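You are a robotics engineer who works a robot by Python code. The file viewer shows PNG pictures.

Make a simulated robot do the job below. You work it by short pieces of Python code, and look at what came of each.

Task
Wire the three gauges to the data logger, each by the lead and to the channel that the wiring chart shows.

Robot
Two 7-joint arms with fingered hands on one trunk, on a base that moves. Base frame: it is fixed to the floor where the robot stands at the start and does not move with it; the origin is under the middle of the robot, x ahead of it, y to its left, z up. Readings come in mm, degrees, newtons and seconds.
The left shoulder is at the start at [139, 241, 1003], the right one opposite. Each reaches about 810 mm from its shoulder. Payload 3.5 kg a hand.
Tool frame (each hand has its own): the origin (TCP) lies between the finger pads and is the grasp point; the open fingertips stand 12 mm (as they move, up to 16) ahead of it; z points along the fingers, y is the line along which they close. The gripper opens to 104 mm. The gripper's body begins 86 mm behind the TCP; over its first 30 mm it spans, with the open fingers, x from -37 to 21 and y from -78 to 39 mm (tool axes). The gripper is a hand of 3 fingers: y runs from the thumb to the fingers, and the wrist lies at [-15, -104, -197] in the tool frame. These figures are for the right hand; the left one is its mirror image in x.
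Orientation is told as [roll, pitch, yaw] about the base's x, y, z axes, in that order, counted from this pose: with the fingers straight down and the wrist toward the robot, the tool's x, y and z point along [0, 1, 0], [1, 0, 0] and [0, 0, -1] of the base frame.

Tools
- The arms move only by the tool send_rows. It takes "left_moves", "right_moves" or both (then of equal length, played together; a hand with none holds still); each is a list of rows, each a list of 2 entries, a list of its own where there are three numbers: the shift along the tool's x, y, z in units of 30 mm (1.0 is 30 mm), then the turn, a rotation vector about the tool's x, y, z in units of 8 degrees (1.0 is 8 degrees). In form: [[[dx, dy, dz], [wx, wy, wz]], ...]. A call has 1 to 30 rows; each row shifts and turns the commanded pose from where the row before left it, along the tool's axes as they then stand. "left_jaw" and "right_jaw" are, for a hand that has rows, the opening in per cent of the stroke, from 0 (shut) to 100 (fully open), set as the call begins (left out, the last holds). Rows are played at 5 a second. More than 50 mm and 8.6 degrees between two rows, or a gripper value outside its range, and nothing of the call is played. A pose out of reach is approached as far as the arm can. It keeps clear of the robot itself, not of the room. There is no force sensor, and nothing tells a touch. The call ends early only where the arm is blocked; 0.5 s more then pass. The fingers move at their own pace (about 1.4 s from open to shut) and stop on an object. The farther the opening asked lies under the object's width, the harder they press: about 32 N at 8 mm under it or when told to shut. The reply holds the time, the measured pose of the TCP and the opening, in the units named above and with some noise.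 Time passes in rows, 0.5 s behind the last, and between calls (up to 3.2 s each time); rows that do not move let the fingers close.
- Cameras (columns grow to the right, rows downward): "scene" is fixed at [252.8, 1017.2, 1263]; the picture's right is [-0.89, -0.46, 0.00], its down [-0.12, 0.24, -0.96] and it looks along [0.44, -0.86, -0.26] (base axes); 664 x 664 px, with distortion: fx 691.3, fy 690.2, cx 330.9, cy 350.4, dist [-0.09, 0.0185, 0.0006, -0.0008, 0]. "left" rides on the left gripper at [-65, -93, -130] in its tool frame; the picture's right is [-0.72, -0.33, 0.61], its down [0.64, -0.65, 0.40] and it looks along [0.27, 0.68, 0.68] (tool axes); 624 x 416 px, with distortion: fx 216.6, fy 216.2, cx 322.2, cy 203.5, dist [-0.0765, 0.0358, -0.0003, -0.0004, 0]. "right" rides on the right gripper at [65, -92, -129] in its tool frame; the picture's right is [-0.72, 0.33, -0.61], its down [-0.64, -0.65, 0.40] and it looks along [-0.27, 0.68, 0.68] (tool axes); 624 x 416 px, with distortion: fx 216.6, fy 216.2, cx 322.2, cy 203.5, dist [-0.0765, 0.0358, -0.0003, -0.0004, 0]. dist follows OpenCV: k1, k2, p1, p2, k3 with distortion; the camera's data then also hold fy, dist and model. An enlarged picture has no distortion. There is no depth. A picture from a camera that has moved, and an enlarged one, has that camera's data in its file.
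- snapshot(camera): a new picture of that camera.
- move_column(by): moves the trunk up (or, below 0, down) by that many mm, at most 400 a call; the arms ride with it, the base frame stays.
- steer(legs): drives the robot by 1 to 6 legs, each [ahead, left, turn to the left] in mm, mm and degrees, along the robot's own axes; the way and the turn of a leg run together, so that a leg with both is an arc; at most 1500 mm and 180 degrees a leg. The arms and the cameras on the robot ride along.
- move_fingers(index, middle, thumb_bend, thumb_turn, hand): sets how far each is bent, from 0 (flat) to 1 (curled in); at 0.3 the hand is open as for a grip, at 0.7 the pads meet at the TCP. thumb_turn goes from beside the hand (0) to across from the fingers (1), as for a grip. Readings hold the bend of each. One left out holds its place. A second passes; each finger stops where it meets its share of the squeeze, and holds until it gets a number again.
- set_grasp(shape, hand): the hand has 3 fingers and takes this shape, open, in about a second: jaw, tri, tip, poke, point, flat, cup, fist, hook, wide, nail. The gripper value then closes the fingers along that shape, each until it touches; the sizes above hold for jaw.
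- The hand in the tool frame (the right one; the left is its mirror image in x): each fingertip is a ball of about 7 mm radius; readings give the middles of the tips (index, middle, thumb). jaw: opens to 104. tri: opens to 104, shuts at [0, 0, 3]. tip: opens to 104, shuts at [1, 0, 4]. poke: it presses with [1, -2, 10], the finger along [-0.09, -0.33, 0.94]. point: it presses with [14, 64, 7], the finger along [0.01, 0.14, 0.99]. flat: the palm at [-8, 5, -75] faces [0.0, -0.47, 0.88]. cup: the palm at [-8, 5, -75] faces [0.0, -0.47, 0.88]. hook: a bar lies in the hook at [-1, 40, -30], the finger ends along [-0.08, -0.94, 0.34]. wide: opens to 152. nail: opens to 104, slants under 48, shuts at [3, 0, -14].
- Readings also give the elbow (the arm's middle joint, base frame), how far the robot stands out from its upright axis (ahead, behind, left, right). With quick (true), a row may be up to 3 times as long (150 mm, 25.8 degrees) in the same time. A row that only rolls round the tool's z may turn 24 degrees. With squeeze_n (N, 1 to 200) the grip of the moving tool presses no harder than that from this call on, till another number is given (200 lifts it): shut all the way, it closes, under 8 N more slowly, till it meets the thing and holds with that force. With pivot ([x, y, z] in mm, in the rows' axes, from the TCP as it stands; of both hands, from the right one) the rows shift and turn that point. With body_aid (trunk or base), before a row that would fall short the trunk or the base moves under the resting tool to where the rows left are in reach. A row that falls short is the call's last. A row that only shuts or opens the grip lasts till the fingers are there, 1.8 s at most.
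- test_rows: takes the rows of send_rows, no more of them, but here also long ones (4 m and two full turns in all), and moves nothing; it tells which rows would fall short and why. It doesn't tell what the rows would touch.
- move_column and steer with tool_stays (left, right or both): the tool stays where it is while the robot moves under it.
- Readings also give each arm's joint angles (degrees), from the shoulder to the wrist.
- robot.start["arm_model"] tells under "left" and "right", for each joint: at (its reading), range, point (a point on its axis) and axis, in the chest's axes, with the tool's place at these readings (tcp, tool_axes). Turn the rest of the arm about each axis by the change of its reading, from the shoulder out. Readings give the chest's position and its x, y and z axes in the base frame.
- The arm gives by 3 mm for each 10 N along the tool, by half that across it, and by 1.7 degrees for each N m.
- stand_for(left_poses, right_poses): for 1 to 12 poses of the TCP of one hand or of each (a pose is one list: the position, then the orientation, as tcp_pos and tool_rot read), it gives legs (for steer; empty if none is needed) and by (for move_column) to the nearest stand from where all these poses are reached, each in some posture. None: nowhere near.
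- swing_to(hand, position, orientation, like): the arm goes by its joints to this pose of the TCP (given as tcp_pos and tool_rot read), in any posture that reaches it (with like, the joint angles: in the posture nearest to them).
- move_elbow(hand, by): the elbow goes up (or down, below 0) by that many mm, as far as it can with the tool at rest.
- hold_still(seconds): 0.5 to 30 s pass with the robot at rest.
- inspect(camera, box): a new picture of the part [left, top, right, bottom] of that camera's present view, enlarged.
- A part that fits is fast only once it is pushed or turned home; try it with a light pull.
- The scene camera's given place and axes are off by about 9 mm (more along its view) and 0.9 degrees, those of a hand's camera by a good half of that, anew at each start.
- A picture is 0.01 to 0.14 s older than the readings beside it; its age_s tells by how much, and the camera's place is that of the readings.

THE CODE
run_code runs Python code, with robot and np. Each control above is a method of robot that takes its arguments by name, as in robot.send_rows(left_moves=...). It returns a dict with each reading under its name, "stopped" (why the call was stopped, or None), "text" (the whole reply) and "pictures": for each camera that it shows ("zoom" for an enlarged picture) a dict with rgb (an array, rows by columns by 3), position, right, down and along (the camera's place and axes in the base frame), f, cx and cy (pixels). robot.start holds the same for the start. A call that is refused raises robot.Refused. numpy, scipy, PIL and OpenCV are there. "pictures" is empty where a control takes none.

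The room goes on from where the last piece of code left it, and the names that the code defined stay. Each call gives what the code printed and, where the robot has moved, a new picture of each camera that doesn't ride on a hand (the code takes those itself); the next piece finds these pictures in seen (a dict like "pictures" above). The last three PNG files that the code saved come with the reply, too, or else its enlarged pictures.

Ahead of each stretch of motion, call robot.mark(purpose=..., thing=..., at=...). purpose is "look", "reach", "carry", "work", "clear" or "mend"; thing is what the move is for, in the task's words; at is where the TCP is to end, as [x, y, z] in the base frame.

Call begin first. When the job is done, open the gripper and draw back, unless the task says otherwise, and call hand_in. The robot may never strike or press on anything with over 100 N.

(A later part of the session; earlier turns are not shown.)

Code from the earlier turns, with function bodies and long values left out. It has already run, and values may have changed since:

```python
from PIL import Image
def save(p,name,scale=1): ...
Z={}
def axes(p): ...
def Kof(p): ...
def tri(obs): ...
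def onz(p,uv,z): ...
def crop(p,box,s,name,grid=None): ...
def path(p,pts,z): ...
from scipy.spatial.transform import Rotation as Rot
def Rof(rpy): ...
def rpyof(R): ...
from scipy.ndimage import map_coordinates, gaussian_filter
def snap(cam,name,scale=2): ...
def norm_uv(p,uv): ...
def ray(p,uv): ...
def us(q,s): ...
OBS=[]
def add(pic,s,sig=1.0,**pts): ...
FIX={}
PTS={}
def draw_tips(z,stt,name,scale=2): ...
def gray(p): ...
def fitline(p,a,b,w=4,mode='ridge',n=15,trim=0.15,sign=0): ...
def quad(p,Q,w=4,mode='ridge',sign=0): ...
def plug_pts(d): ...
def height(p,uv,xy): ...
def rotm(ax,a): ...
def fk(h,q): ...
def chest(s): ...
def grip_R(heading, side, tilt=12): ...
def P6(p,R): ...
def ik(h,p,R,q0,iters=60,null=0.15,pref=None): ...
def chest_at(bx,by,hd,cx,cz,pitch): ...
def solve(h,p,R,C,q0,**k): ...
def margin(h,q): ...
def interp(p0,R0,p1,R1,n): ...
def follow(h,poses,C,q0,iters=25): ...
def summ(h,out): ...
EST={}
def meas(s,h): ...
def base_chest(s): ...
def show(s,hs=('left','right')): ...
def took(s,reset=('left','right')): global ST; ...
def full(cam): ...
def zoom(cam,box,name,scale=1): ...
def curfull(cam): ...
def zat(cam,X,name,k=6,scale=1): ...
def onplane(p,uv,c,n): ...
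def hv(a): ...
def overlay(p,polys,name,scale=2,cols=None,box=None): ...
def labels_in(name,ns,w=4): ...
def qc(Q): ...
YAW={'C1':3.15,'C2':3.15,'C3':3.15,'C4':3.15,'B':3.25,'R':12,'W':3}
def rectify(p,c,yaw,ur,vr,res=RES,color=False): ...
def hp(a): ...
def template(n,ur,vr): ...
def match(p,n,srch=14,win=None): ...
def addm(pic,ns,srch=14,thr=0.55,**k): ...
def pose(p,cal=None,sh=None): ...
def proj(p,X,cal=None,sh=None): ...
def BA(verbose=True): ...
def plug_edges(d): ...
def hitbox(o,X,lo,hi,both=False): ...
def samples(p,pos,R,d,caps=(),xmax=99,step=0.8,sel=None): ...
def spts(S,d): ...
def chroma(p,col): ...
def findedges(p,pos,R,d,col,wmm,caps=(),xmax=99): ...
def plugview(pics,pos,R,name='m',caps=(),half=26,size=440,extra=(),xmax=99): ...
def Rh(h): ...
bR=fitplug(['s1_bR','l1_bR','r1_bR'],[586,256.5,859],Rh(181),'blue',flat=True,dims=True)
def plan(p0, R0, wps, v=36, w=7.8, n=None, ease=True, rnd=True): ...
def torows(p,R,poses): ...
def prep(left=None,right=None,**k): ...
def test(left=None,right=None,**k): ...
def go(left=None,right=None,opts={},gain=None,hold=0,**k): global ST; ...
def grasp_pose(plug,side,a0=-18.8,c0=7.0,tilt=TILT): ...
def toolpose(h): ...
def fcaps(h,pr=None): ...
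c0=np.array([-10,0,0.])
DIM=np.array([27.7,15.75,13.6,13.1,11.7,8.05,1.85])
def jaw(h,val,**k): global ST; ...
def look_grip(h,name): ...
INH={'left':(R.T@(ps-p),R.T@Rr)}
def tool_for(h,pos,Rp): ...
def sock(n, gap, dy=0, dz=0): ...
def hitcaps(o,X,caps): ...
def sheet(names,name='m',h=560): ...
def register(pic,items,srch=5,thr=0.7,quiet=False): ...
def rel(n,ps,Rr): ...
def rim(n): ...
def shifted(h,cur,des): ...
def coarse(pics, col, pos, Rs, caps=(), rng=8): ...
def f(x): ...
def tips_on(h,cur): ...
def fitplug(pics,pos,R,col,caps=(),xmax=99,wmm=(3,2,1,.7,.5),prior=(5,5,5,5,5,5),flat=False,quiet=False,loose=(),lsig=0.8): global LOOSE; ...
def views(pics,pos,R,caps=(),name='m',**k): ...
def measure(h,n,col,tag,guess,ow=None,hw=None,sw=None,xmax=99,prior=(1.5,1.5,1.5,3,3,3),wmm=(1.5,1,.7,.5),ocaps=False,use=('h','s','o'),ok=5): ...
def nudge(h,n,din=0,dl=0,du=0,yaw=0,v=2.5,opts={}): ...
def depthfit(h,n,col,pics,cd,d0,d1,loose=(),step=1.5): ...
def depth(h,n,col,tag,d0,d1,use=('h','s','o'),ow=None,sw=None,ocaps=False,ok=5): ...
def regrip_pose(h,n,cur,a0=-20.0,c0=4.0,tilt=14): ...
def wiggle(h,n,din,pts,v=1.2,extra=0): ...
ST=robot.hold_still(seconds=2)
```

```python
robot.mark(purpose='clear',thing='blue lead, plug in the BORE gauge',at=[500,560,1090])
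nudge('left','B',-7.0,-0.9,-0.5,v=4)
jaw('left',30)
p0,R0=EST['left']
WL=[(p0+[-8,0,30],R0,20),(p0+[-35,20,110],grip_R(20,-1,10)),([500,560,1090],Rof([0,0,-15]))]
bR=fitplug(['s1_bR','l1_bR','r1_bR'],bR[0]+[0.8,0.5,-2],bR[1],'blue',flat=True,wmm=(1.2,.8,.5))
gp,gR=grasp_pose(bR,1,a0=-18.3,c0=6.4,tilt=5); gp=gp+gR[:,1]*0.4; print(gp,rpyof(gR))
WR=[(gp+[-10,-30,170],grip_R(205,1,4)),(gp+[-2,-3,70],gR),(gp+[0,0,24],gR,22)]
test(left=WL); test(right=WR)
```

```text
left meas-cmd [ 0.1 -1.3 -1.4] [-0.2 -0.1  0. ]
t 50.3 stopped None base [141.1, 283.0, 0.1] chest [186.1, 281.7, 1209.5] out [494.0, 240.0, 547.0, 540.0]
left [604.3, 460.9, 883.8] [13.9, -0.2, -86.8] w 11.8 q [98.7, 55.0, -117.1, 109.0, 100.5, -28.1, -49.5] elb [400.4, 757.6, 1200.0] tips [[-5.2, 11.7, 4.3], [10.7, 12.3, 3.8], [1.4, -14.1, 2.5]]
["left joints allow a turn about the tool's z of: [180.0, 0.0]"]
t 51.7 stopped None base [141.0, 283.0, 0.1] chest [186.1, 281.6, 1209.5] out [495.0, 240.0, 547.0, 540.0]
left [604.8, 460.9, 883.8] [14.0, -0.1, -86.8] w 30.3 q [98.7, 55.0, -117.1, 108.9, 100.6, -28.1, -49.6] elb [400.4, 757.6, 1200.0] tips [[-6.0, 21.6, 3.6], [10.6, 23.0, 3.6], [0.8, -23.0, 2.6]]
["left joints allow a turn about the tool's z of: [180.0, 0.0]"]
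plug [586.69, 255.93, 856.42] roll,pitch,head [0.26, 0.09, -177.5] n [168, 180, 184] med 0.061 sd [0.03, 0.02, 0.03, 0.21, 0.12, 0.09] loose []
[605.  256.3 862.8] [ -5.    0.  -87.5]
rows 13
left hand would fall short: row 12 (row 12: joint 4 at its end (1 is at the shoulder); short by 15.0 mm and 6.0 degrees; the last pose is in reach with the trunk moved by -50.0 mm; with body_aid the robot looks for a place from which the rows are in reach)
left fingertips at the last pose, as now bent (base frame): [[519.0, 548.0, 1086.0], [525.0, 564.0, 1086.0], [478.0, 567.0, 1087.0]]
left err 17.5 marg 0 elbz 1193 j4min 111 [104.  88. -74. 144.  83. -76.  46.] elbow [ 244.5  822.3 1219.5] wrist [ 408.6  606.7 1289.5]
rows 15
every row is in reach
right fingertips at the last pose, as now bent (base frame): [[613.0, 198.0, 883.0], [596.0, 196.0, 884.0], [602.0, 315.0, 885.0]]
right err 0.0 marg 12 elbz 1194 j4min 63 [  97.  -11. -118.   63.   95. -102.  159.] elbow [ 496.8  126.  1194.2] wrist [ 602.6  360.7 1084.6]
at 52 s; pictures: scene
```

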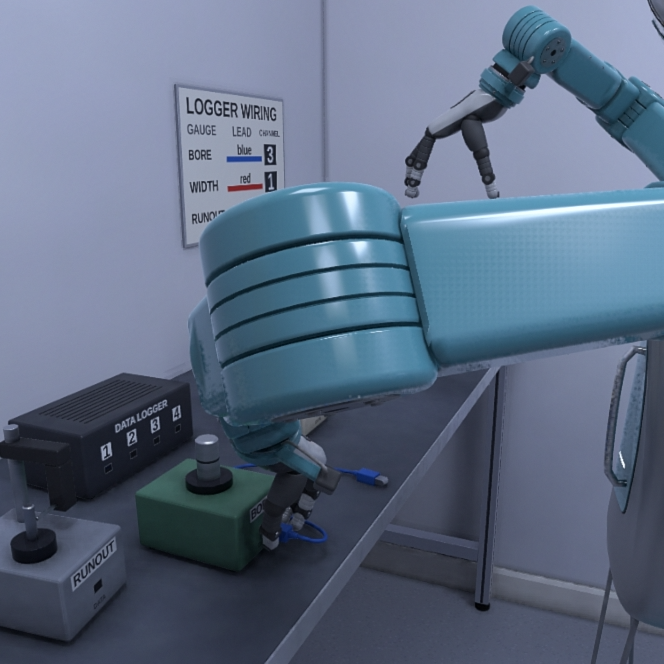

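```python
zat('right',bR[0]+[10,0,0],'r3_bR',8,0); zat('scene',bR[0]+[10,0,0],'s3_bR',8,0)
bR2=fitplug(['s3_bR','r3_bR'],*bR,'blue',flat=True,wmm=(2,1.2,.8,.5))
WL=[(p0+[-8,0,30],R0,20),(p0+[-25,20,110],grip_R(20,-1,10)),([545,560,1060],Rof([0,0,-20]))]
if np.linalg.norm(bR2[0]-bR[0])<6:
    bR=bR2; gp,gR=grasp_pose((np.r_[bR[0][:2],856.4],bR[1]),1,a0=-18.3,c0=6.4,tilt=5); gp=gp+gR[:,1]*0.4
    WR=[(gp+[-10,-30,170],grip_R(205,1,4)),(gp+[-2,-3,70],gR),(gp+[0,0,24],gR,22)]
    test(left=WL,right=WR)
    PS,_=prep(left=WL,right=WR)
    for (pl,Rl),(pr,Rr) in zip(PS['left'],PS['right']):
        L=[pl,pl+Rl@[15,-104,-197],pl+Rl@[0,30,-80],pl+Rl@[-65,-92,-129]]; Rr_=[pr,pr+Rr@[-15,-104,-197],pr+Rr@[0,30,-80],pr+Rr@[65,-92,-129]]
        print(int(min(np.linalg.norm(a-b) for a in L for b in Rr_)),end=' ')
```

```text
plug [585.63, 256.97, 856.94] roll,pitch,head [0.19, 3.07, 177.01] n [160, 86] med 0.095 sd [0.07, 0.06, 0.04, 0.26, 0.2, 0.25] loose []
rows 16
every row is in reach
left fingertips at the last pose, as now bent (base frame): [[563.0, 547.0, 1056.0], [570.0, 562.0, 1056.0], [523.0, 569.0, 1057.0]]
right fingertips at the last pose, as now bent (base frame): [[606.0, 197.0, 883.0], [589.0, 197.0, 884.0], [607.0, 314.0, 885.0]]
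left err 0.0 marg 7 elbz 1190 j4min 110 [ 95.  83. -76. 137.  77. -68.  37.] elbow [ 270.4  818.  1211.7] wrist [ 452.   609.9 1257.2]
right err 0.0 marg 10 elbz 1192 j4min 61 [  97.  -12. -118.   61.   98. -103.  162.] elbow [ 495.9  128.6 1192. ] wrist [ 611.5  359.8 1084.6]
429 394 361 324 275 233 200 177 162 162 175 168 172 183 195 202
at 52 s; pictures: scene, 256_zoom.png, 258_zoom.png
```

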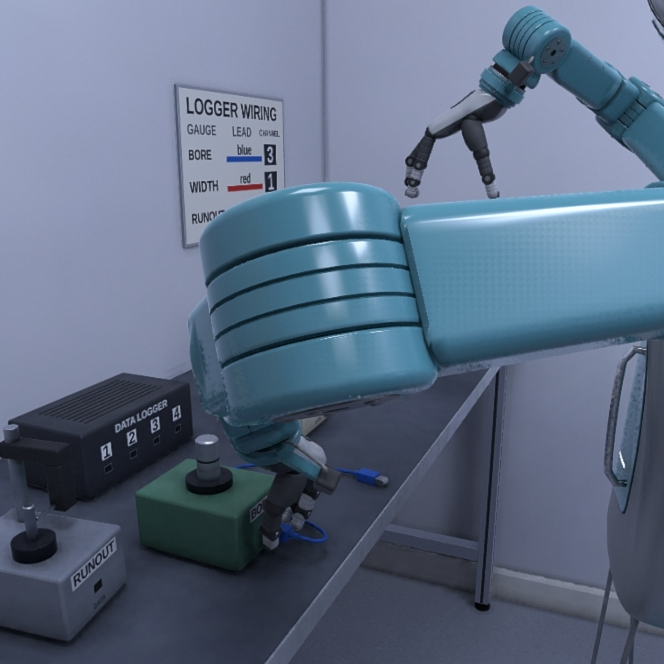

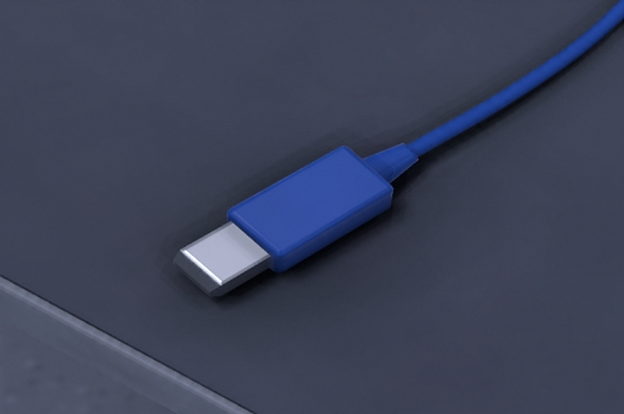

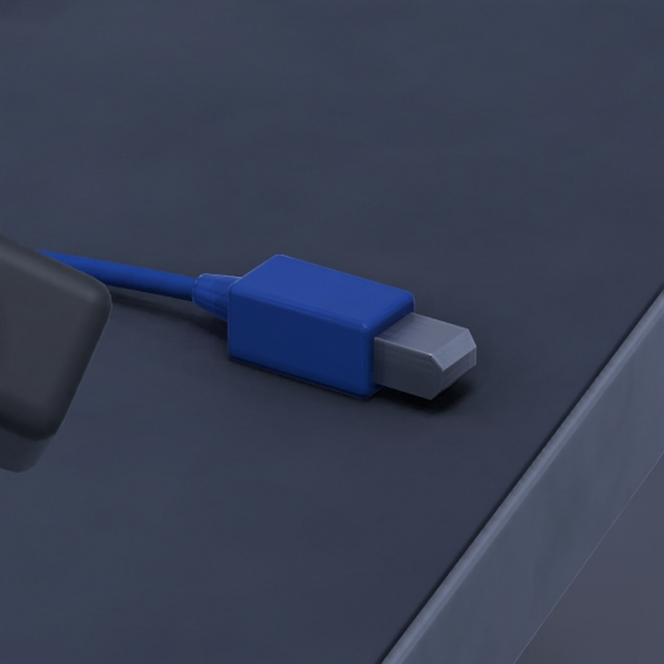

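```python
bR=coarse(['s3_bR','r3_bR'],'blue',bR[0]+[14,0,0],[Rh(h) for h in (170,174,178)]); print(bR[0],Rot.from_matrix(bR[1]).as_euler('xyz',degrees=True))
LOOSE={}; views(['s3_bR','r3_bR'],*bR,name='m2')
gp,gR=grasp_pose((np.r_[bR[0][:2],856.4],bR[1]),1,a0=-18.3,c0=6.4,tilt=5); gp=gp+gR[:,1]*0.4
WR=[(gp+[-10,-40,170],grip_R(205,1,4)),(gp+[-2,-3,70],gR),(gp+[0,0,24],gR,22)]
PS,rows=prep(left=WL,right=WR); t=robot.test_rows(**rows)['text']; print(t)
if t.startswith('every'):
    robot.mark(purpose='reach',thing='blue lead, plug for channel 3',at=[float(v) for v in gp])
    go(left=WL,right=WR,opts=dict(right_jaw=31))
    look_grip('right','g4')
```

```text
[np.int64(160), np.int64(160), np.int64(158)]
[585.4 257.2 857.1] [  0.4   3.2 177.5]
every row is in reach
left fingertips at the last pose, as now bent (base frame): [[563.0, 547.0, 1056.0], [570.0, 562.0, 1056.0], [523.0, 569.0, 1057.0]]
right fingertips at the last pose, as now bent (base frame): [[606.0, 197.0, 883.0], [589.0, 197.0, 884.0], [606.0, 314.0, 885.0]]
left meas-cmd [ 0.1  0.9 -0.4] [0.1 0.  0.3]
right meas-cmd [-0.3  0.3  0.5] [0.  0.  0.1]
t 55.4 stopped None base [141.0, 283.0, 0.1] chest [186.1, 281.5, 1209.2] out [562.0, 240.0, 602.0, 301.0]
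left [545.1, 560.9, 1059.6] [0.0, 0.1, -20.3] w 30.4 q [130.7, 82.5, -113.3, 137.3, 78.1, -63.6, 38.5] elb [266.2, 817.8, 1233.0] tips [[-6.0, 21.6, 3.6], [10.6, 23.0, 3.6], [0.8, -23.0, 2.6]]
right [603.3, 256.3, 887.3] [-5.0, 0.0, -92.6] w 32.8 q [88.0, -8.7, -102.7, 61.1, 81.1, -112.7, 161.7] elb [498.0, 116.3, 1155.7] tips [[5.8, 23.1, 3.9], [-10.7, 23.5, 4.0], [0.1, -24.0, 2.8]]
["left joints allow a turn about the tool's z of: [210.0, -140.0]", "right joints allow a turn about the tool's z of: [20.0, -150.0]"]
at 55 s; pictures: scene, m2.png, m.png
```

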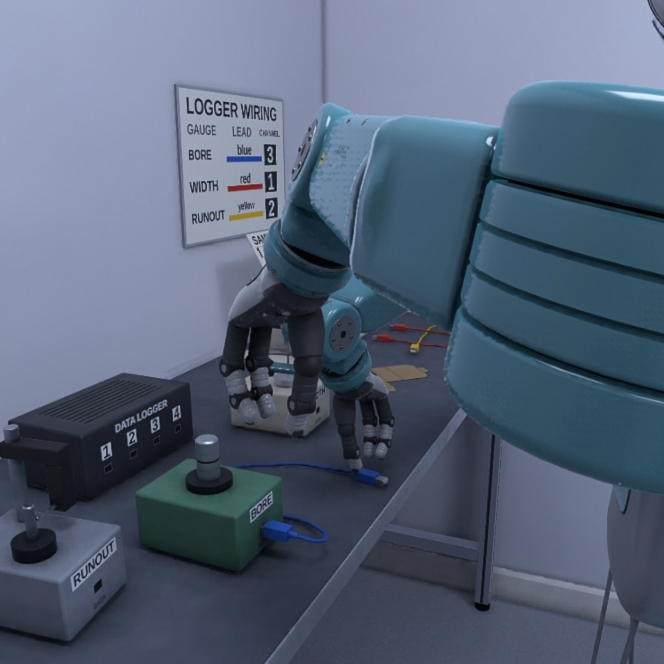

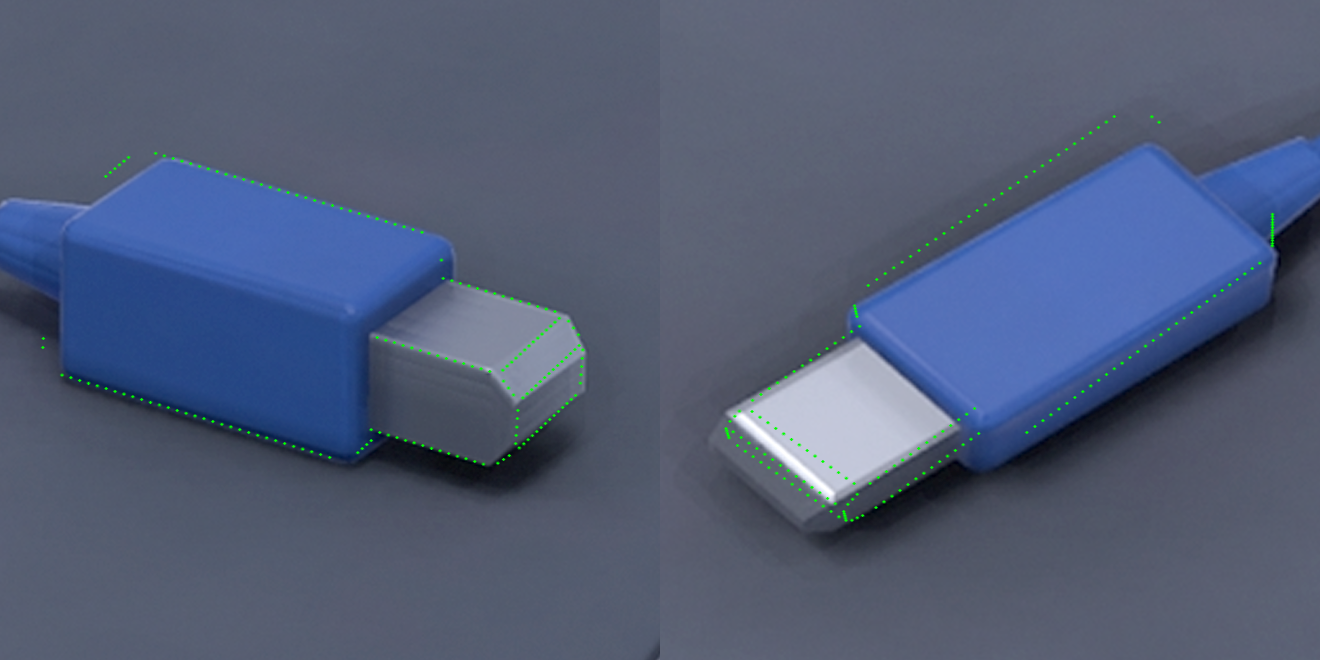

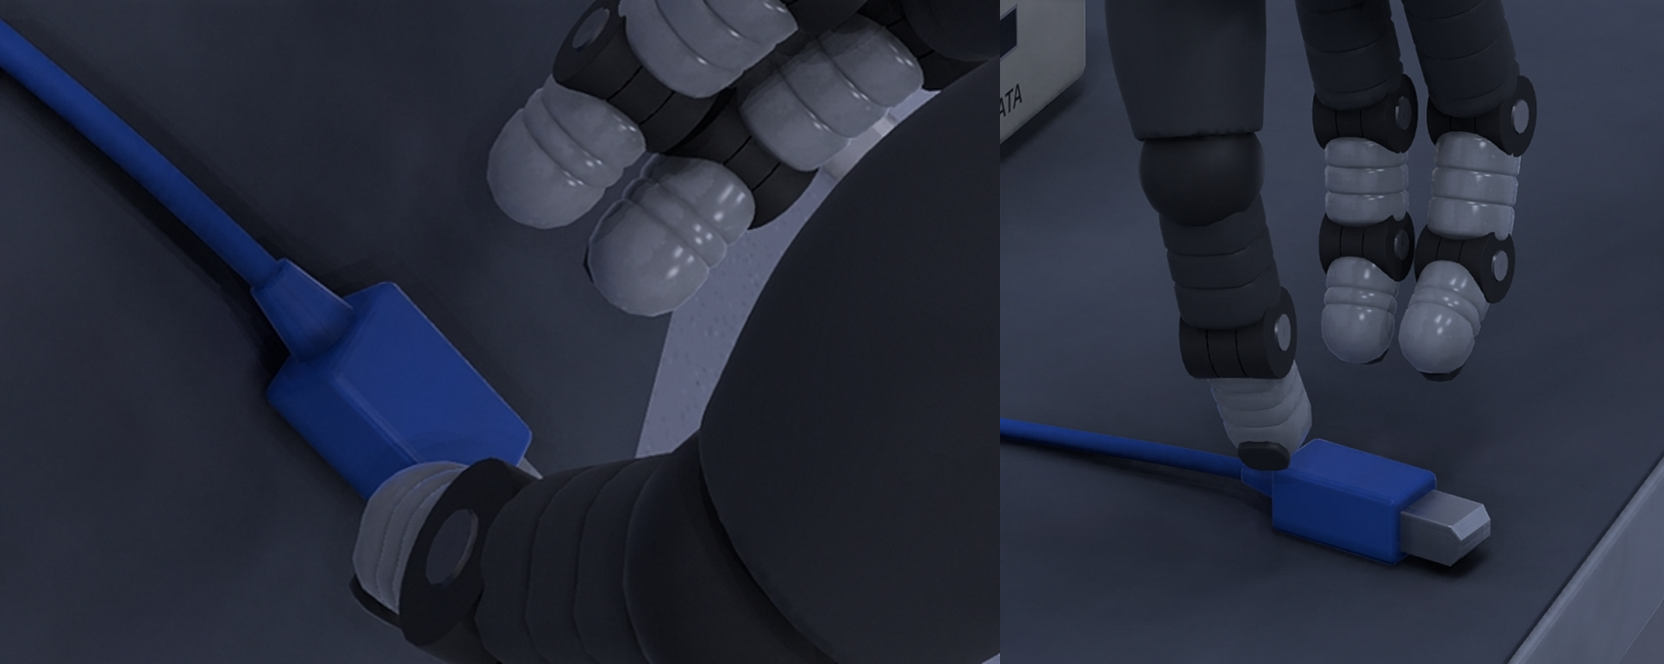

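```python
def findflat(pics,col,c,hd,caps=(),rng=8,hr=20,z=856.4,loose=()):
    # c: rough middle of the body
    cp=lambda n:caps.get(n,()) if isinstance(caps,dict) else caps
    c=np.r_[c[:2],z]; g=np.arange(-rng,rng+.1,0.8); D=np.array([[a,b,0] for a in g for b in g]); best=(-1e9,)
    for h in np.arange(hd-hr,hd+hr+.1,2.5):
        R_=Rh(h); pos=c+R_@[DIM[0]/2,0,0]; sc=np.zeros(len(D))
        for n in pics:
            p=Z[n]; S=[s for s in samples(p,pos,R_,DIM,cp(n),step=1.2) if s[3]=='body']
            if not S: continue
            X=pos+spts(S,DIM)[0]@R_.T; N=np.array([s[2] for s in S])@R_.T; G=chroma(p,col); G=np.clip(G/np.percentile(G,99.5)*2.5,0,1)
            for sg in(-1,1):
                uv=proj(p,((X+sg*0.9*N)[None]+D[:,None]).reshape(-1,3)); sc-=sg*map_coordinates(G,[uv[:,1],uv[:,0]],order=1).reshape(len(D),-1).sum(1)
        i=sc.argmax()
        if sc[i]>best[0]: best=(sc[i],pos+D[i],R_)
    return fitplug(pics,best[1],best[2],col,caps=caps,wmm=(1.3,.8,.5),prior=(2,2,.5,1,1,3),loose=loose)
caps=fcaps('right')
bR=findflat(['g4_h','g4_s'],'blue',bR[0]+[14,0,0],174,caps,loose=['g4_h'])
views(['g4_h','g4_s'],*bR,caps,name='m2')
print(toolpose('right')[0],EST['right'][0])
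zat('scene',PTS['B']-[10,0,0],'f1_s',7,0); zat('left',PTS['B']-[10,0,0],'f1_l',6,0); zat('right',PTS['B']-[10,0,0],'f1_r',5,0)
register('f1_l',[('B',((-30,30),(12,34)))]); register('f1_s',[('B',((-30,30),(12,34)))])
c=fitplug(['f1_s','f1_l'],*sock('B',-8.8),'blue',wmm=(1.2,.8,.5),prior=(1.5,1,1,3,3,3),xmax=3.5); rel('B',*c)
views(['f1_s','f1_l'],*c,extra=[rim('B')],xmax=3.5)
```

```text
plug [581.2, 256.92, 856.58] roll,pitch,head [0.4, 0.69, 172.88] n [54, 112] med 0.031 sd [0.43, 0.73, 0.41, 0.46, 0.47, 0.66] loose [0.06, 1.52, 0.17]
[602.8 256.8 887.2] [603.4 256.2 887.1]
 reg f1_l B ((-30, 30), (12, 34)) 0.97 [0.91, -2.3]
 shot [-1.11, -0.19, 0.19, 0.01, -0.03, -0.0]
 reg f1_s B ((-30, 30), (12, 34)) 0.99 [-0.07, 0.05]
 shot [0.02, 0.01, 0.0, -0.0, 0.0, -0.0]
plug [624.53, 463.53, 881.38] roll,pitch,head [1.2, -1.6, 4.35] n [106, 110] med 0.062 sd [0.06, 0.07, 0.09, 0.39, 0.34, 0.25] loose []
tip rel. socket (in,left,up) [8.45, 0.64, 0.44] roll,pitch(down+),yaw [1.2, -1.6, 1.06]
at 55 s; pictures: m2.png, m.png
```

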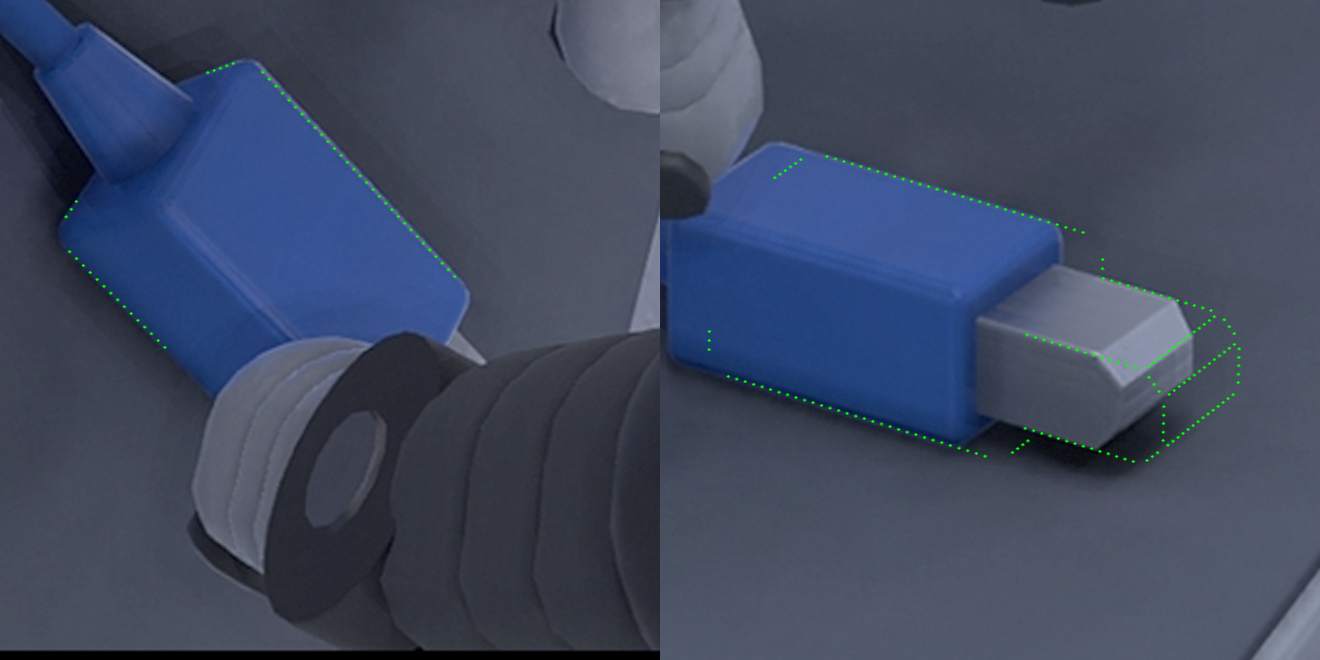

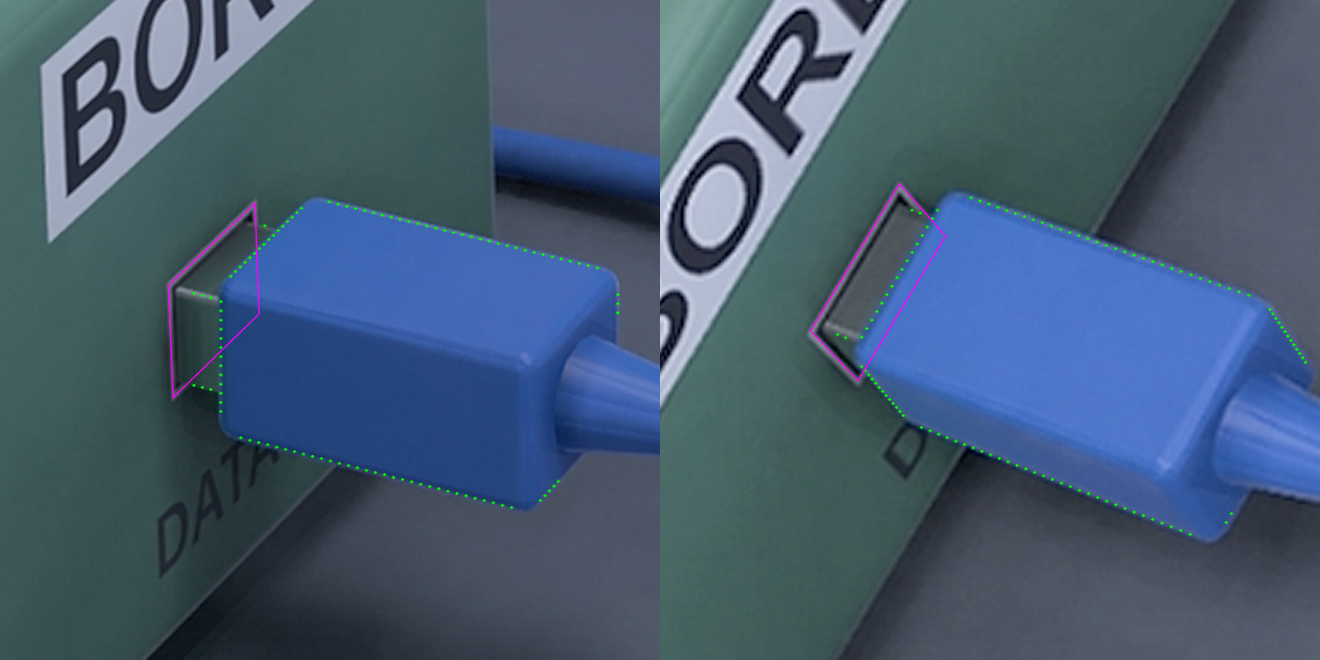

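```python
a=fitplug(['g4_s'],bR[0]+bR[1]@[-4,0,0],bR[1],'blue',caps=caps,wmm=(1.5,1,.6),prior=(2,2,.02,.1,.1,3))
LOOSE={}; im1=plugview(['g4_s'],*a,None,caps,size=520)
b=fitplug(['g4_h'],bR[0]+[0,1.5,-.2],bR[1],'blue',caps=(),wmm=(1,.6),prior=(2,2,.02,.1,.1,3))
im2=plugview(['g4_h'],*b,None,(),size=520)
zat('left',a[0]+[10,0,0],'g4_o',6,0)
c=fitplug(['r3_bR'],*a,'blue',wmm=(1.5,1,.6),prior=(2,2,.02,.1,.1,3))
im3=plugview(['g4_o'],*a,None,(),size=520)
Image.fromarray(np.hstack([im1,im2,im3])).save('m.png')
draw_tips(Z['g4_h'],ST,'m2',2); draw_tips(Z['g4_s'],ST,'m3',1.5)
```

```text
plug [585.23, 256.44, 856.63] roll,pitch,head [0.42, 0.65, 172.86] n [170] med 0.058 sd [0.07, 0.06, 0.02, 0.1, 0.12, 0.3] loose []
plug [581.04, 258.2, 856.38] roll,pitch,head [0.4, 0.7, 172.91] n [82] med 0.043 sd [0.11, 0.07, 0.02, 0.1, 0.1, 0.27] loose []
plug [585.6, 256.32, 856.63] roll,pitch,head [0.41, 0.68, 172.09] n [142] med 0.042 sd [0.08, 0.03, 0.02, 0.1, 0.11, 0.15] loose []
m2 right [[667.2 176.3]]
m2 right [[790.5 281.1]]
m2 right [[528.3 633.5]]
m3 left [[-525.6   54.4]]
m3 left [[-699.2   99.5]]
m3 left [[-247.2  210.5]]
m3 right [[538.  485.4]]
m3 right [[653.9 500.4]]
m3 right [[405.5 619.7]]
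at 55 s; pictures: m.png, m2.png, m3.png
```

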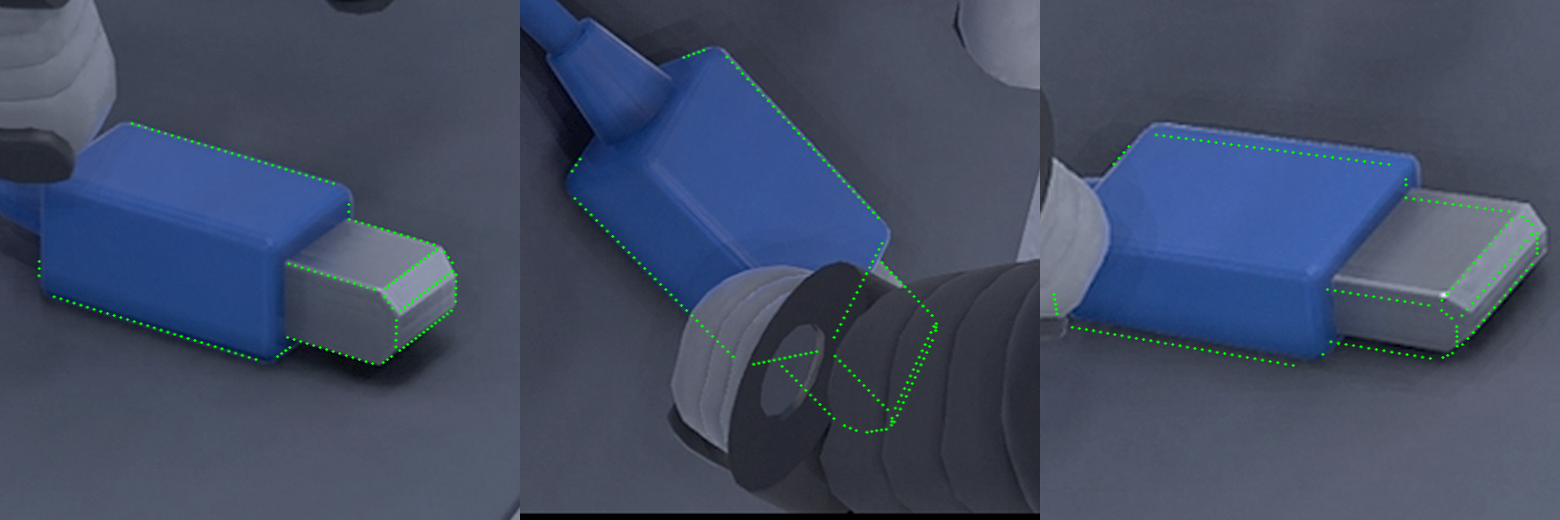

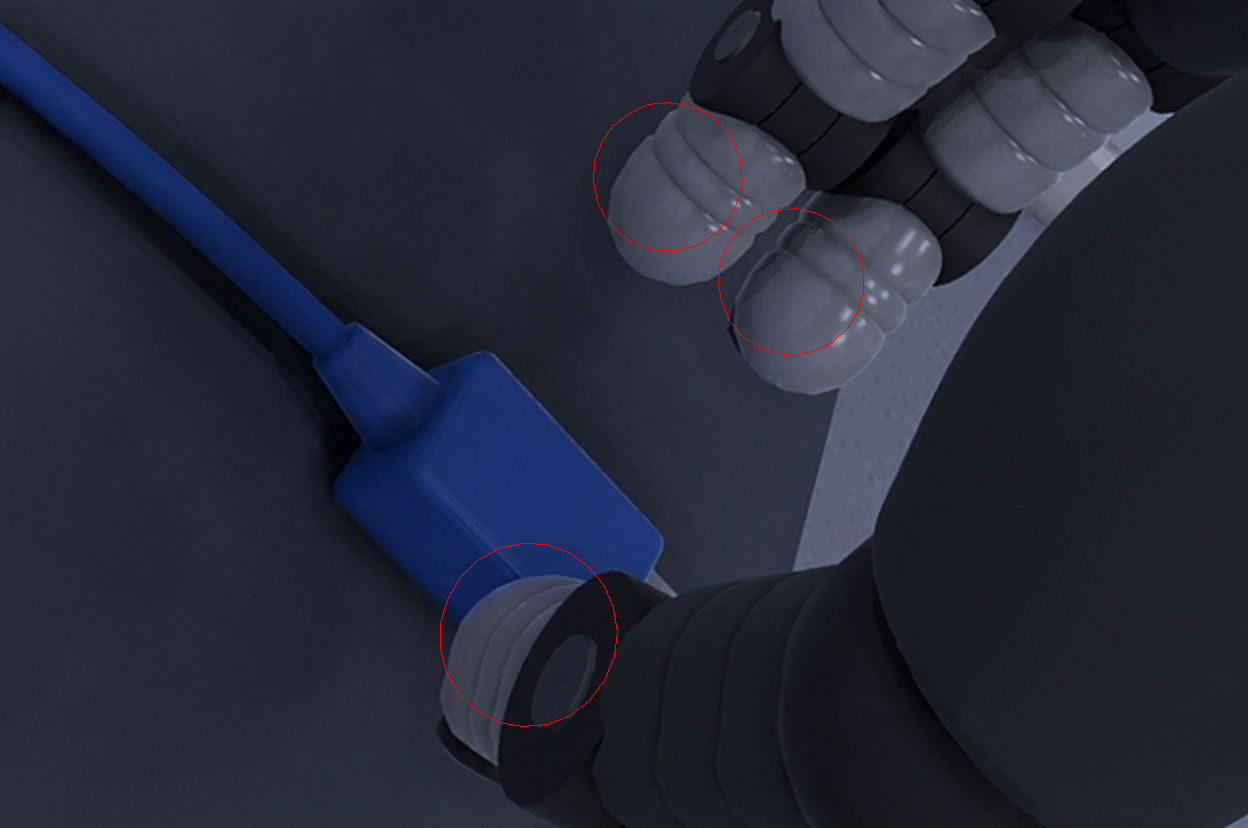

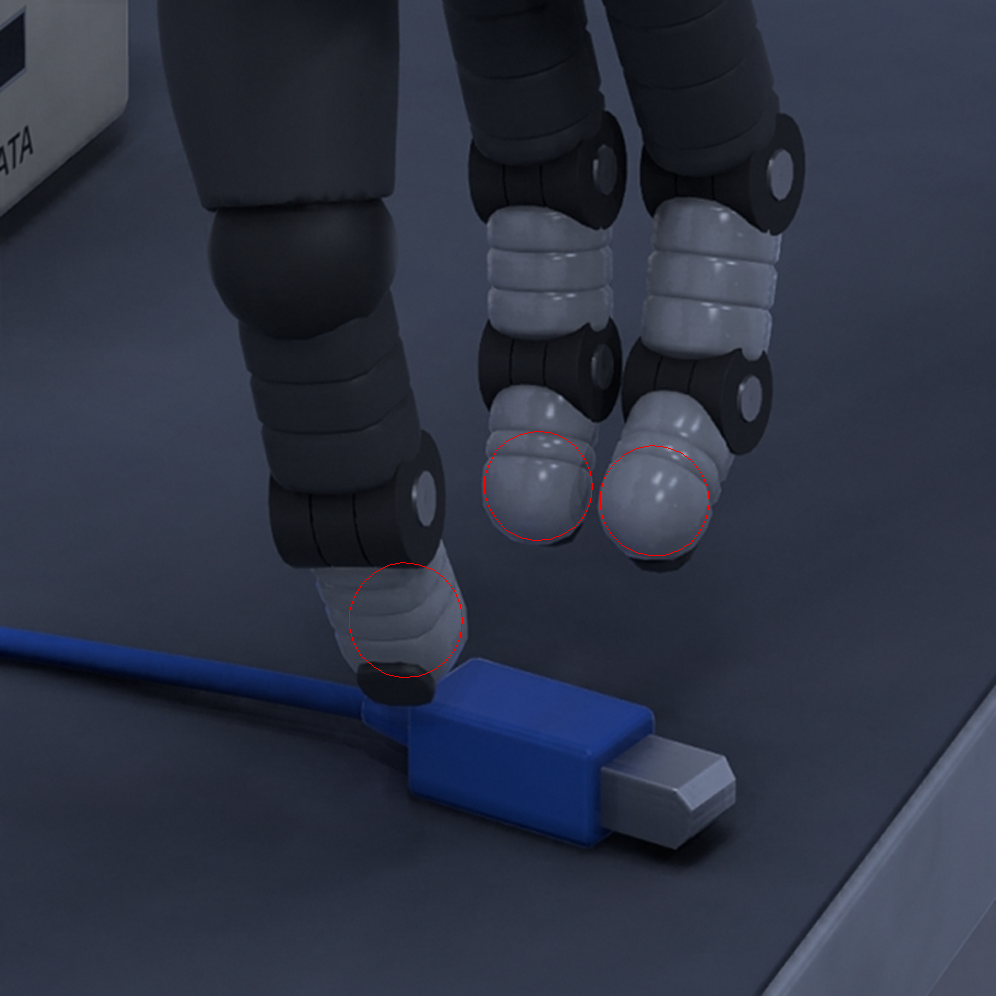

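```python
d=fitplug(['g4_o'],a[0]+[-.3,-1,0],a[1],'blue',caps=caps,wmm=(1.2,.8,.5),prior=(2,2,.02,.1,.1,.3))
for pic,pl in [('g4_s',a),('g4_h',b),('r3_bR',c),('g4_o',d)]:
    OBS.append(('bR0',pic,tuple(proj(Z[pic],pl[0]+pl[1]@c0)[0]),0.5))
p,R=toolpose('right'); T=np.array(ST['right_fingertips'])@R.T+p
FIX['ri4'],FIX['rm4']=T[0],T[1]
add('g4_h',2,4,ri4=(683,210),rm4=(809,319)); add('g4_s',1.5,3,ri4=(539,489),rm4=(656,504))
addm('f1_l',['B'],5,win=((-30,30),(12,34)))
for n in ['C1','C4','W','R']:
    for cam in ['left','right']:
        p_=curfull(cam); uv=proj(p_,PTS[n])[0]; o,A=pose(p_)
        if (PTS[n]-o)@A[:,2]>0 and 15<uv[0]<610 and 15<uv[1]<400:
            zat(cam,PTS[n]+[0,0,10],'c5_%s%s'%(cam,n),5,0); addm('c5_%s%s'%(cam,n),[n],8,0.9)
sd=BA()
for n in ['c1','W','B','R','C1','C2','C3','C4','bR0','bL0']: print(n,np.round(PTS[n],2).tolist(),sd.get(n))
draw_tips(Z['g4_h'],ST,'m2',1.5)
```

```text
plug [584.88, 255.3, 856.63] roll,pitch,head [0.42, 0.63, 172.7] n [169] med 0.04 sd [0.06, 0.04, 0.02, 0.1, 0.1, 0.16] loose []
f1_l B 0.99 (np.float64(0.02), np.float64(-0.06))
c5_leftC1 C1 0.98 (np.float64(0.29), np.float64(0.7))
c5_leftC4 C4 0.98 (np.float64(0.62), np.float64(0.91))
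c5_leftW W 0.06 (np.float64(-0.85), np.float64(0.62))
c5_rightW W 0.0 None
c5_leftR R 0.68 (np.float64(-0.6), np.float64(0.11))
scene [-3.38, -3.42, 1.91, -0.36, -0.2, 0.26] [1.41, 0.75, 1.3, 0.04, 0.09, 0.07]
left [-0.42, -0.99, 4.07, -0.29, 0.4, 0.34] [0.78, 0.74, 0.83, 0.1, 0.09, 0.08]
right [-2.75, -2.35, -13.85, -0.22, 0.13, -0.66] [0.77, 0.81, 0.96, 0.11, 0.09, 0.08]
rms 0.6822816890367105
[('ri', 's_hands', [6.9, -3.9]), ('lm2', 's2', [-0.9, 2.7]), ('lt2', 's2', [-2.1, 0.5]), ('rm4', 'g4_h', [-0.2, -2.4])]
{('scene', 45.3): [0.0, 0.01, -0.0, -0.0, 0.0, -0.0], ('scene', 46.5): [0.01, 0.01, -0.0, -0.0, 0.0, -0.0], ('scene', 47.6): [0.0, 0.01, -0.0, -0.0, 0.0, -0.0], ('scene', 49.6): [0.01, 0.02, -0.0, -0.0, 0.0, -0.0], ('left', 55.4): [0.1, -0.06, 0.59, -0.02, -0.03, -0.01], ('scene', 55.4): [0.02, 0.01, 0.0, -0.0, 0.0, -0.0], ('right', 51.7): [-0.12, 0.33, -0.13, -0.02, -0.01, -0.01], ('right', 55.4): [-0.09, -0.73, 0.1, 0.02, -0.0, 0.0]}
c1 [750.19, -51.78, 851.23] [0.7 0.8 0.5]
W [745.73, 122.73, 882.01] [0.5 0.6 0.5]
B [628.35, 464.34, 882.03] [0.5 0.5 0.4]
R [706.76, 627.67, 882.0] [0.7 0.7 0.5]
C1 [884.88, 432.63, 882.05] [0.7 0.7 0.6]
C2 [887.72, 382.74, 882.08] [0.6 0.7 0.6]
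C3 [890.56, 332.81, 882.08] [0.6 0.7 0.6]
C4 [893.43, 282.88, 882.1] [0.6 0.7 0.6]
bR0 [594.45, 256.59, 857.65] [0.3 0.4 0.4]
bL0 [591.55, 367.53, 857.21] [0.4 0.5 0.4]
m2 right [[513.1 151.9]]
m2 right [[605.2 230.2]]
m2 right [[410.5 498.5]]
at 55 s; pictures: m2.png
```

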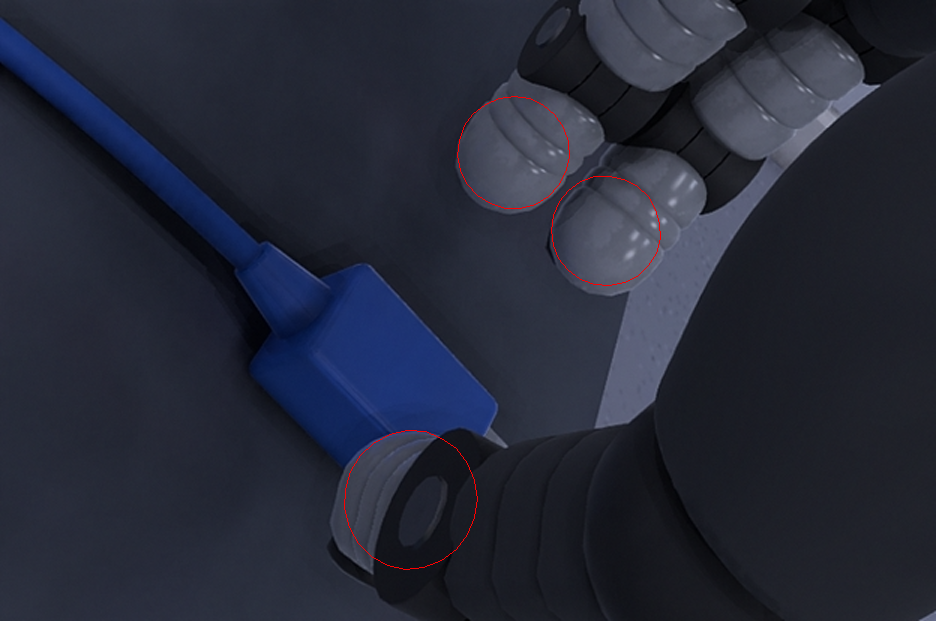

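```python
ZP=857.1
bR=fitplug(['g4_s','g4_h','g4_o'],PTS['bR0']-a[1]@c0,a[1],'blue',caps=caps,wmm=(1,.6),prior=(1,1,1,1,1,1))
def pick(h,pl,col,tag,a0=-18.3,z=862.8,side=None,tilt=5,use_scene=True):
    side=side or (-1 if h=='left' else 1)
    gp,gR=grasp_pose(pl,side,a0=a0,tilt=tilt); gp[2]=z; gp=gp+gR[:,1]*0.4
    EST[h]=(toolpose(h)[0],EST[h][1]); p0=EST[h][0]
    W=[(np.r_[gp[:2],z+11],gR),(gp,gR)]
    _,rows=prep(**{h:W},v=10); t=robot.test_rows(**rows)['text']
    if not t.startswith('every'): print(t); return None
    go(**{h:W},v=10,gain=0)
    jaw(h,12); print(ST[h+'_bend'])
    look_grip(h,tag); caps=fcaps(h)
    cur=fitplug([tag+'_h',tag+'_s'] if use_scene else [tag+'_h'],*pl,col,caps=caps,wmm=(2,1.2,.8,.5),prior=(1,1.5,.3,1,1,3),loose=[tag+'_h'] if use_scene else ())
    tips_on(h,cur); return cur
cur=pick('right',bR,'blue','g5')
```

```text
plug [584.48, 257.87, 857.57] roll,pitch,head [0.53, 0.23, 172.56] n [170, 62, 168] med 0.058 sd [0.07, 0.06, 0.06, 0.33, 0.22, 0.23] loose []
right meas-cmd [-0.3 -1.   0.2] [-0.1  0.  -0.1]
t 56.6 stopped None base [141.0, 283.0, 0.1] chest [185.6, 281.8, 1209.7] out [571.0, 240.0, 602.0, 301.0]
right [602.3, 254.1, 863.0] [-5.0, -0.1, -97.3] w 32.8 q [83.6, -9.8, -101.1, 55.5, 78.1, -112.4, 162.8] elb [490.1, 121.7, 1132.9] tips [[5.8, 23.1, 3.9], [-10.7, 23.5, 4.0], [0.1, -24.0, 2.8]]
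["right joints allow a turn about the tool's z of: [20.0, -150.0]"]
t 57.9 stopped None base [141.0, 283.0, 0.1] chest [185.8, 281.8, 1209.6] out [571.0, 240.0, 602.0, 301.0]
right [602.7, 254.0, 862.6] [-5.0, -0.1, -97.3] w 14.7 q [83.6, -9.7, -101.1, 55.6, 78.0, -112.3, 162.8] elb [490.1, 121.7, 1132.9] tips [[5.0, 13.1, 3.5], [-11.0, 12.5, 3.6], [-0.8, -11.9, 2.2]]
["right joints allow a turn about the tool's z of: [20.0, -150.0]"]
[0.66, 0.66, 0.65, 1.0]
plug [584.56, 256.84, 857.41] roll,pitch,head [-0.84, 0.74, 170.11] n [35, 149] med 0.061 sd [0.32, 0.53, 0.31, 0.44, 0.39, 0.6] loose [-0.02, -0.19, -0.22]
tips in plug frame [[-23.5, 12.1, 1.0], [-7.5, 12.2, 2.5], [-16.7, -12.7, 2.5]]
in hand [-17.7  -0.    6.6] [ 178.8   -5.7 -177.4]
at 58 s; pictures: scene, m.png
```

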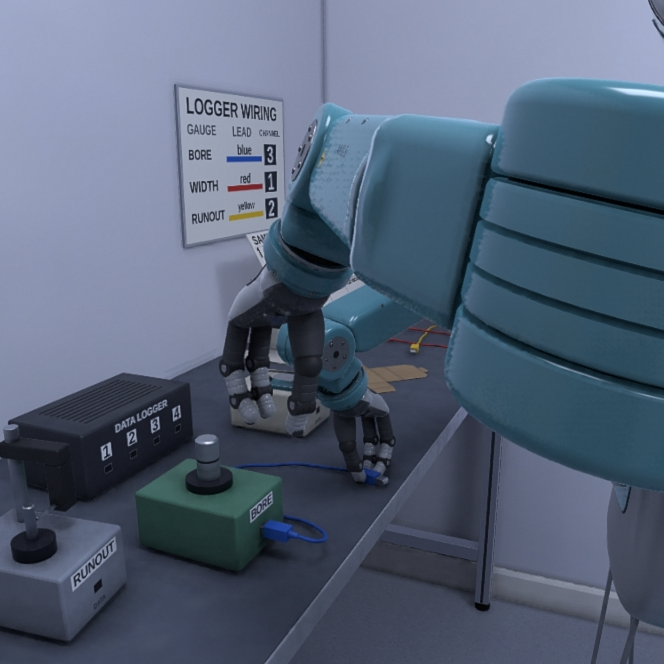

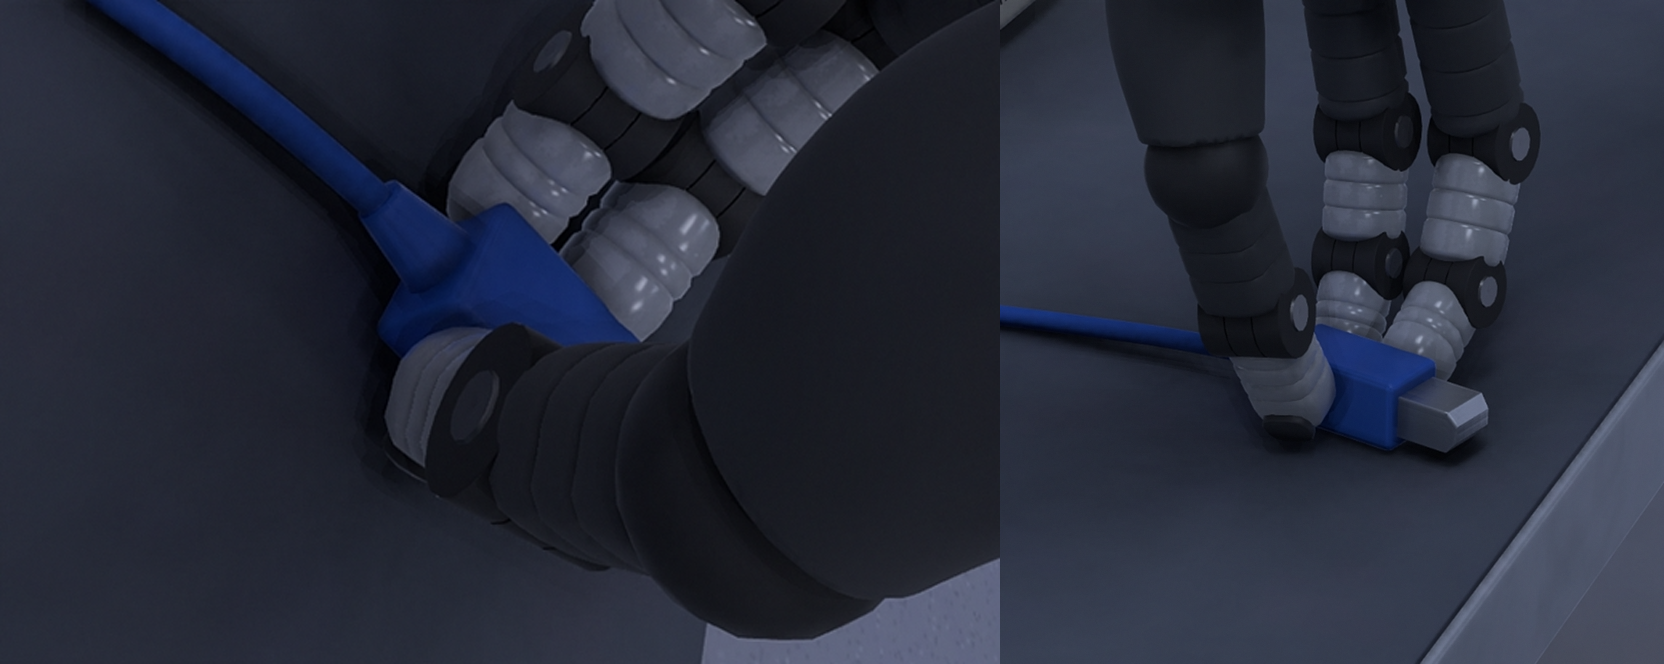

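```python
INH['right']=(INH['right'][0],toolpose('right')[1].T@Rh(170.3))
def segdist(a,b,c,d,n=25):
    P=a+(b-a)*np.linspace(0,1,n)[:,None]; Q=c+(d-c)*np.linspace(0,1,n)[:,None]
    return np.linalg.norm(P[:,None]-Q[None],axis=2).min()
A_=lambda *v:np.array(v,float)
OBST={'Wspindle':(A_(797,124,920),A_(797,124,1060),8),'Wpost':(A_(857,126,920),A_(857,126,1042),9),'Wframe':(A_(795,124,1015),A_(860,126,1015),16),
 'Bpost':(A_(695,468,920),A_(695,468,965),13),'Rpost':(A_(812,625,920),A_(812,625,1012),9),'Rframe':(A_(750,610,990),A_(815,625,990),18),'Rchuck':(A_(753,657,920),A_(753,657,962),8),
 'board1':(A_(910,-153,860),A_(1062,-156,1115),6),'board2':(A_(920,-350,860),A_(1072,-350,1115),6),'board3':(A_(925,-546,860),A_(1080,-546,1115),6),'board4':(A_(915,-250,860),A_(1067,-250,1115),6),'board5':(A_(922,-450,860),A_(1076,-450,1115),6)}
def armcaps(h,p,R,pts):
    m=1 if h=='right' else -1; T=lambda *v:p+R@(np.array(v,float)*[m,1,1])
    return {'upper':(pts[1],pts[3],58),'fore':(pts[3],pts[5],48),'wrist':(pts[5],T(-10,-55,-130),48),'palm':(T(-5,-30,-115),T(0,15,-90),30),'cam':(T(20,-75,-150),T(65,-92,-135),22),'fing':(T(-3,25,-80),T(-3,25,-20),24),'thumb':(T(0,-40,-90),T(0,-25,-15),16)}
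def clear(h,p,R,pts,other=None):
    best=(1e9,)
    for k,(a,b,r) in armcaps(h,p,R,pts).items():
        for o,(c,d,r2) in (OBST if other is None else other).items():
            x=segdist(a,b,c,d,14)-r-r2
            if x<best[0]: best=(round(x),k,o)
    return best
def swivels(h,p,R,C,q0):
    res=[]
    for j3 in (-60,-80,-100,-120,-135):
        pref=np.array(q0,float); pref[2]=j3
        q=np.array(pref)
        for it in range(3):
            q,e,pts=solve(h,p,R,C,q,pref=np.r_[q[:2],j3,q[3:]],null=0.5,iters=25)
        res.append((np.round(q).astype(int).tolist(),round(e),np.round(pts[3]).astype(int).tolist(),clear(h,p,R,pts)))
    return res
tp,tR=tool_for('right',*sock('C3',-9)); print(tp,rpyof(tR))
for b in [(290,380),(290,440),(300,480)]:
    print(b); C=chest_at(*b,0,48,1209.5,7.15)
    for r_ in swivels('right',tp,tR,C,[80,15,-90,55,95,-50,-55]): print('  ',r_)
```

```text
[868.3 330.8 887.1] [-5.  -0.1 95.7]
(290, 380)
   ([72, 15, -63, 56, 90, -71, -68], 0, [633, 88, 1092], (2, 'fore', 'Wspindle'))
   ([79, 17, -79, 56, 105, -63, -69], 0, [641, 79, 1120], (4, 'fore', 'Wspindle'))
   ([86, 17, -95, 56, 120, -56, -72], 0, [648, 77, 1148], (11, 'fore', 'Wspindle'))
   ([93, 16, -110, 56, 135, -51, -77], 0, [654, 83, 1174], (20, 'fore', 'Wspindle'))
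   ([97, 14, -119, 56, 147, -48, -82], 0, [656, 90, 1191], (26, 'fore', 'Wspindle'))
(290, 440)
   ([71, 22, -62, 59, 94, -73, -72], 0, [623, 108, 1092], (10, 'fore', 'Wspindle'))
   ([79, 25, -79, 59, 108, -65, -74], 0, [630, 98, 1122], (12, 'fore', 'Wspindle'))
   ([86, 25, -95, 59, 122, -58, -77], 0, [637, 97, 1151], (18, 'fore', 'Wspindle'))
   ([93, 24, -110, 59, 137, -53, -82], 0, [643, 103, 1178], (26, 'fore', 'Wspindle'))
   ([98, 22, -120, 59, 148, -50, -87], 0, [647, 110, 1195], (33, 'fore', 'Wspindle'))
(300, 480)
   ([70, 29, -62, 64, 96, -74, -73], 0, [619, 116, 1092], (13, 'fore', 'Wspindle'))
   ([78, 31, -79, 64, 109, -66, -75], 0, [627, 106, 1123], (15, 'fore', 'Wspindle'))
   ([86, 32, -95, 64, 123, -59, -79], 0, [634, 105, 1154], (21, 'fore', 'Wspindle'))
   ([94, 30, -111, 64, 137, -53, -85], 0, [641, 111, 1182], (30, 'fore', 'Wspindle'))
   ([99, 28, -121, 64, 148, -50, -90], 0, [645, 119, 1200], (36, 'fore', 'Wspindle'))
at 58 s; pictures: none, as the robot has not moved
```

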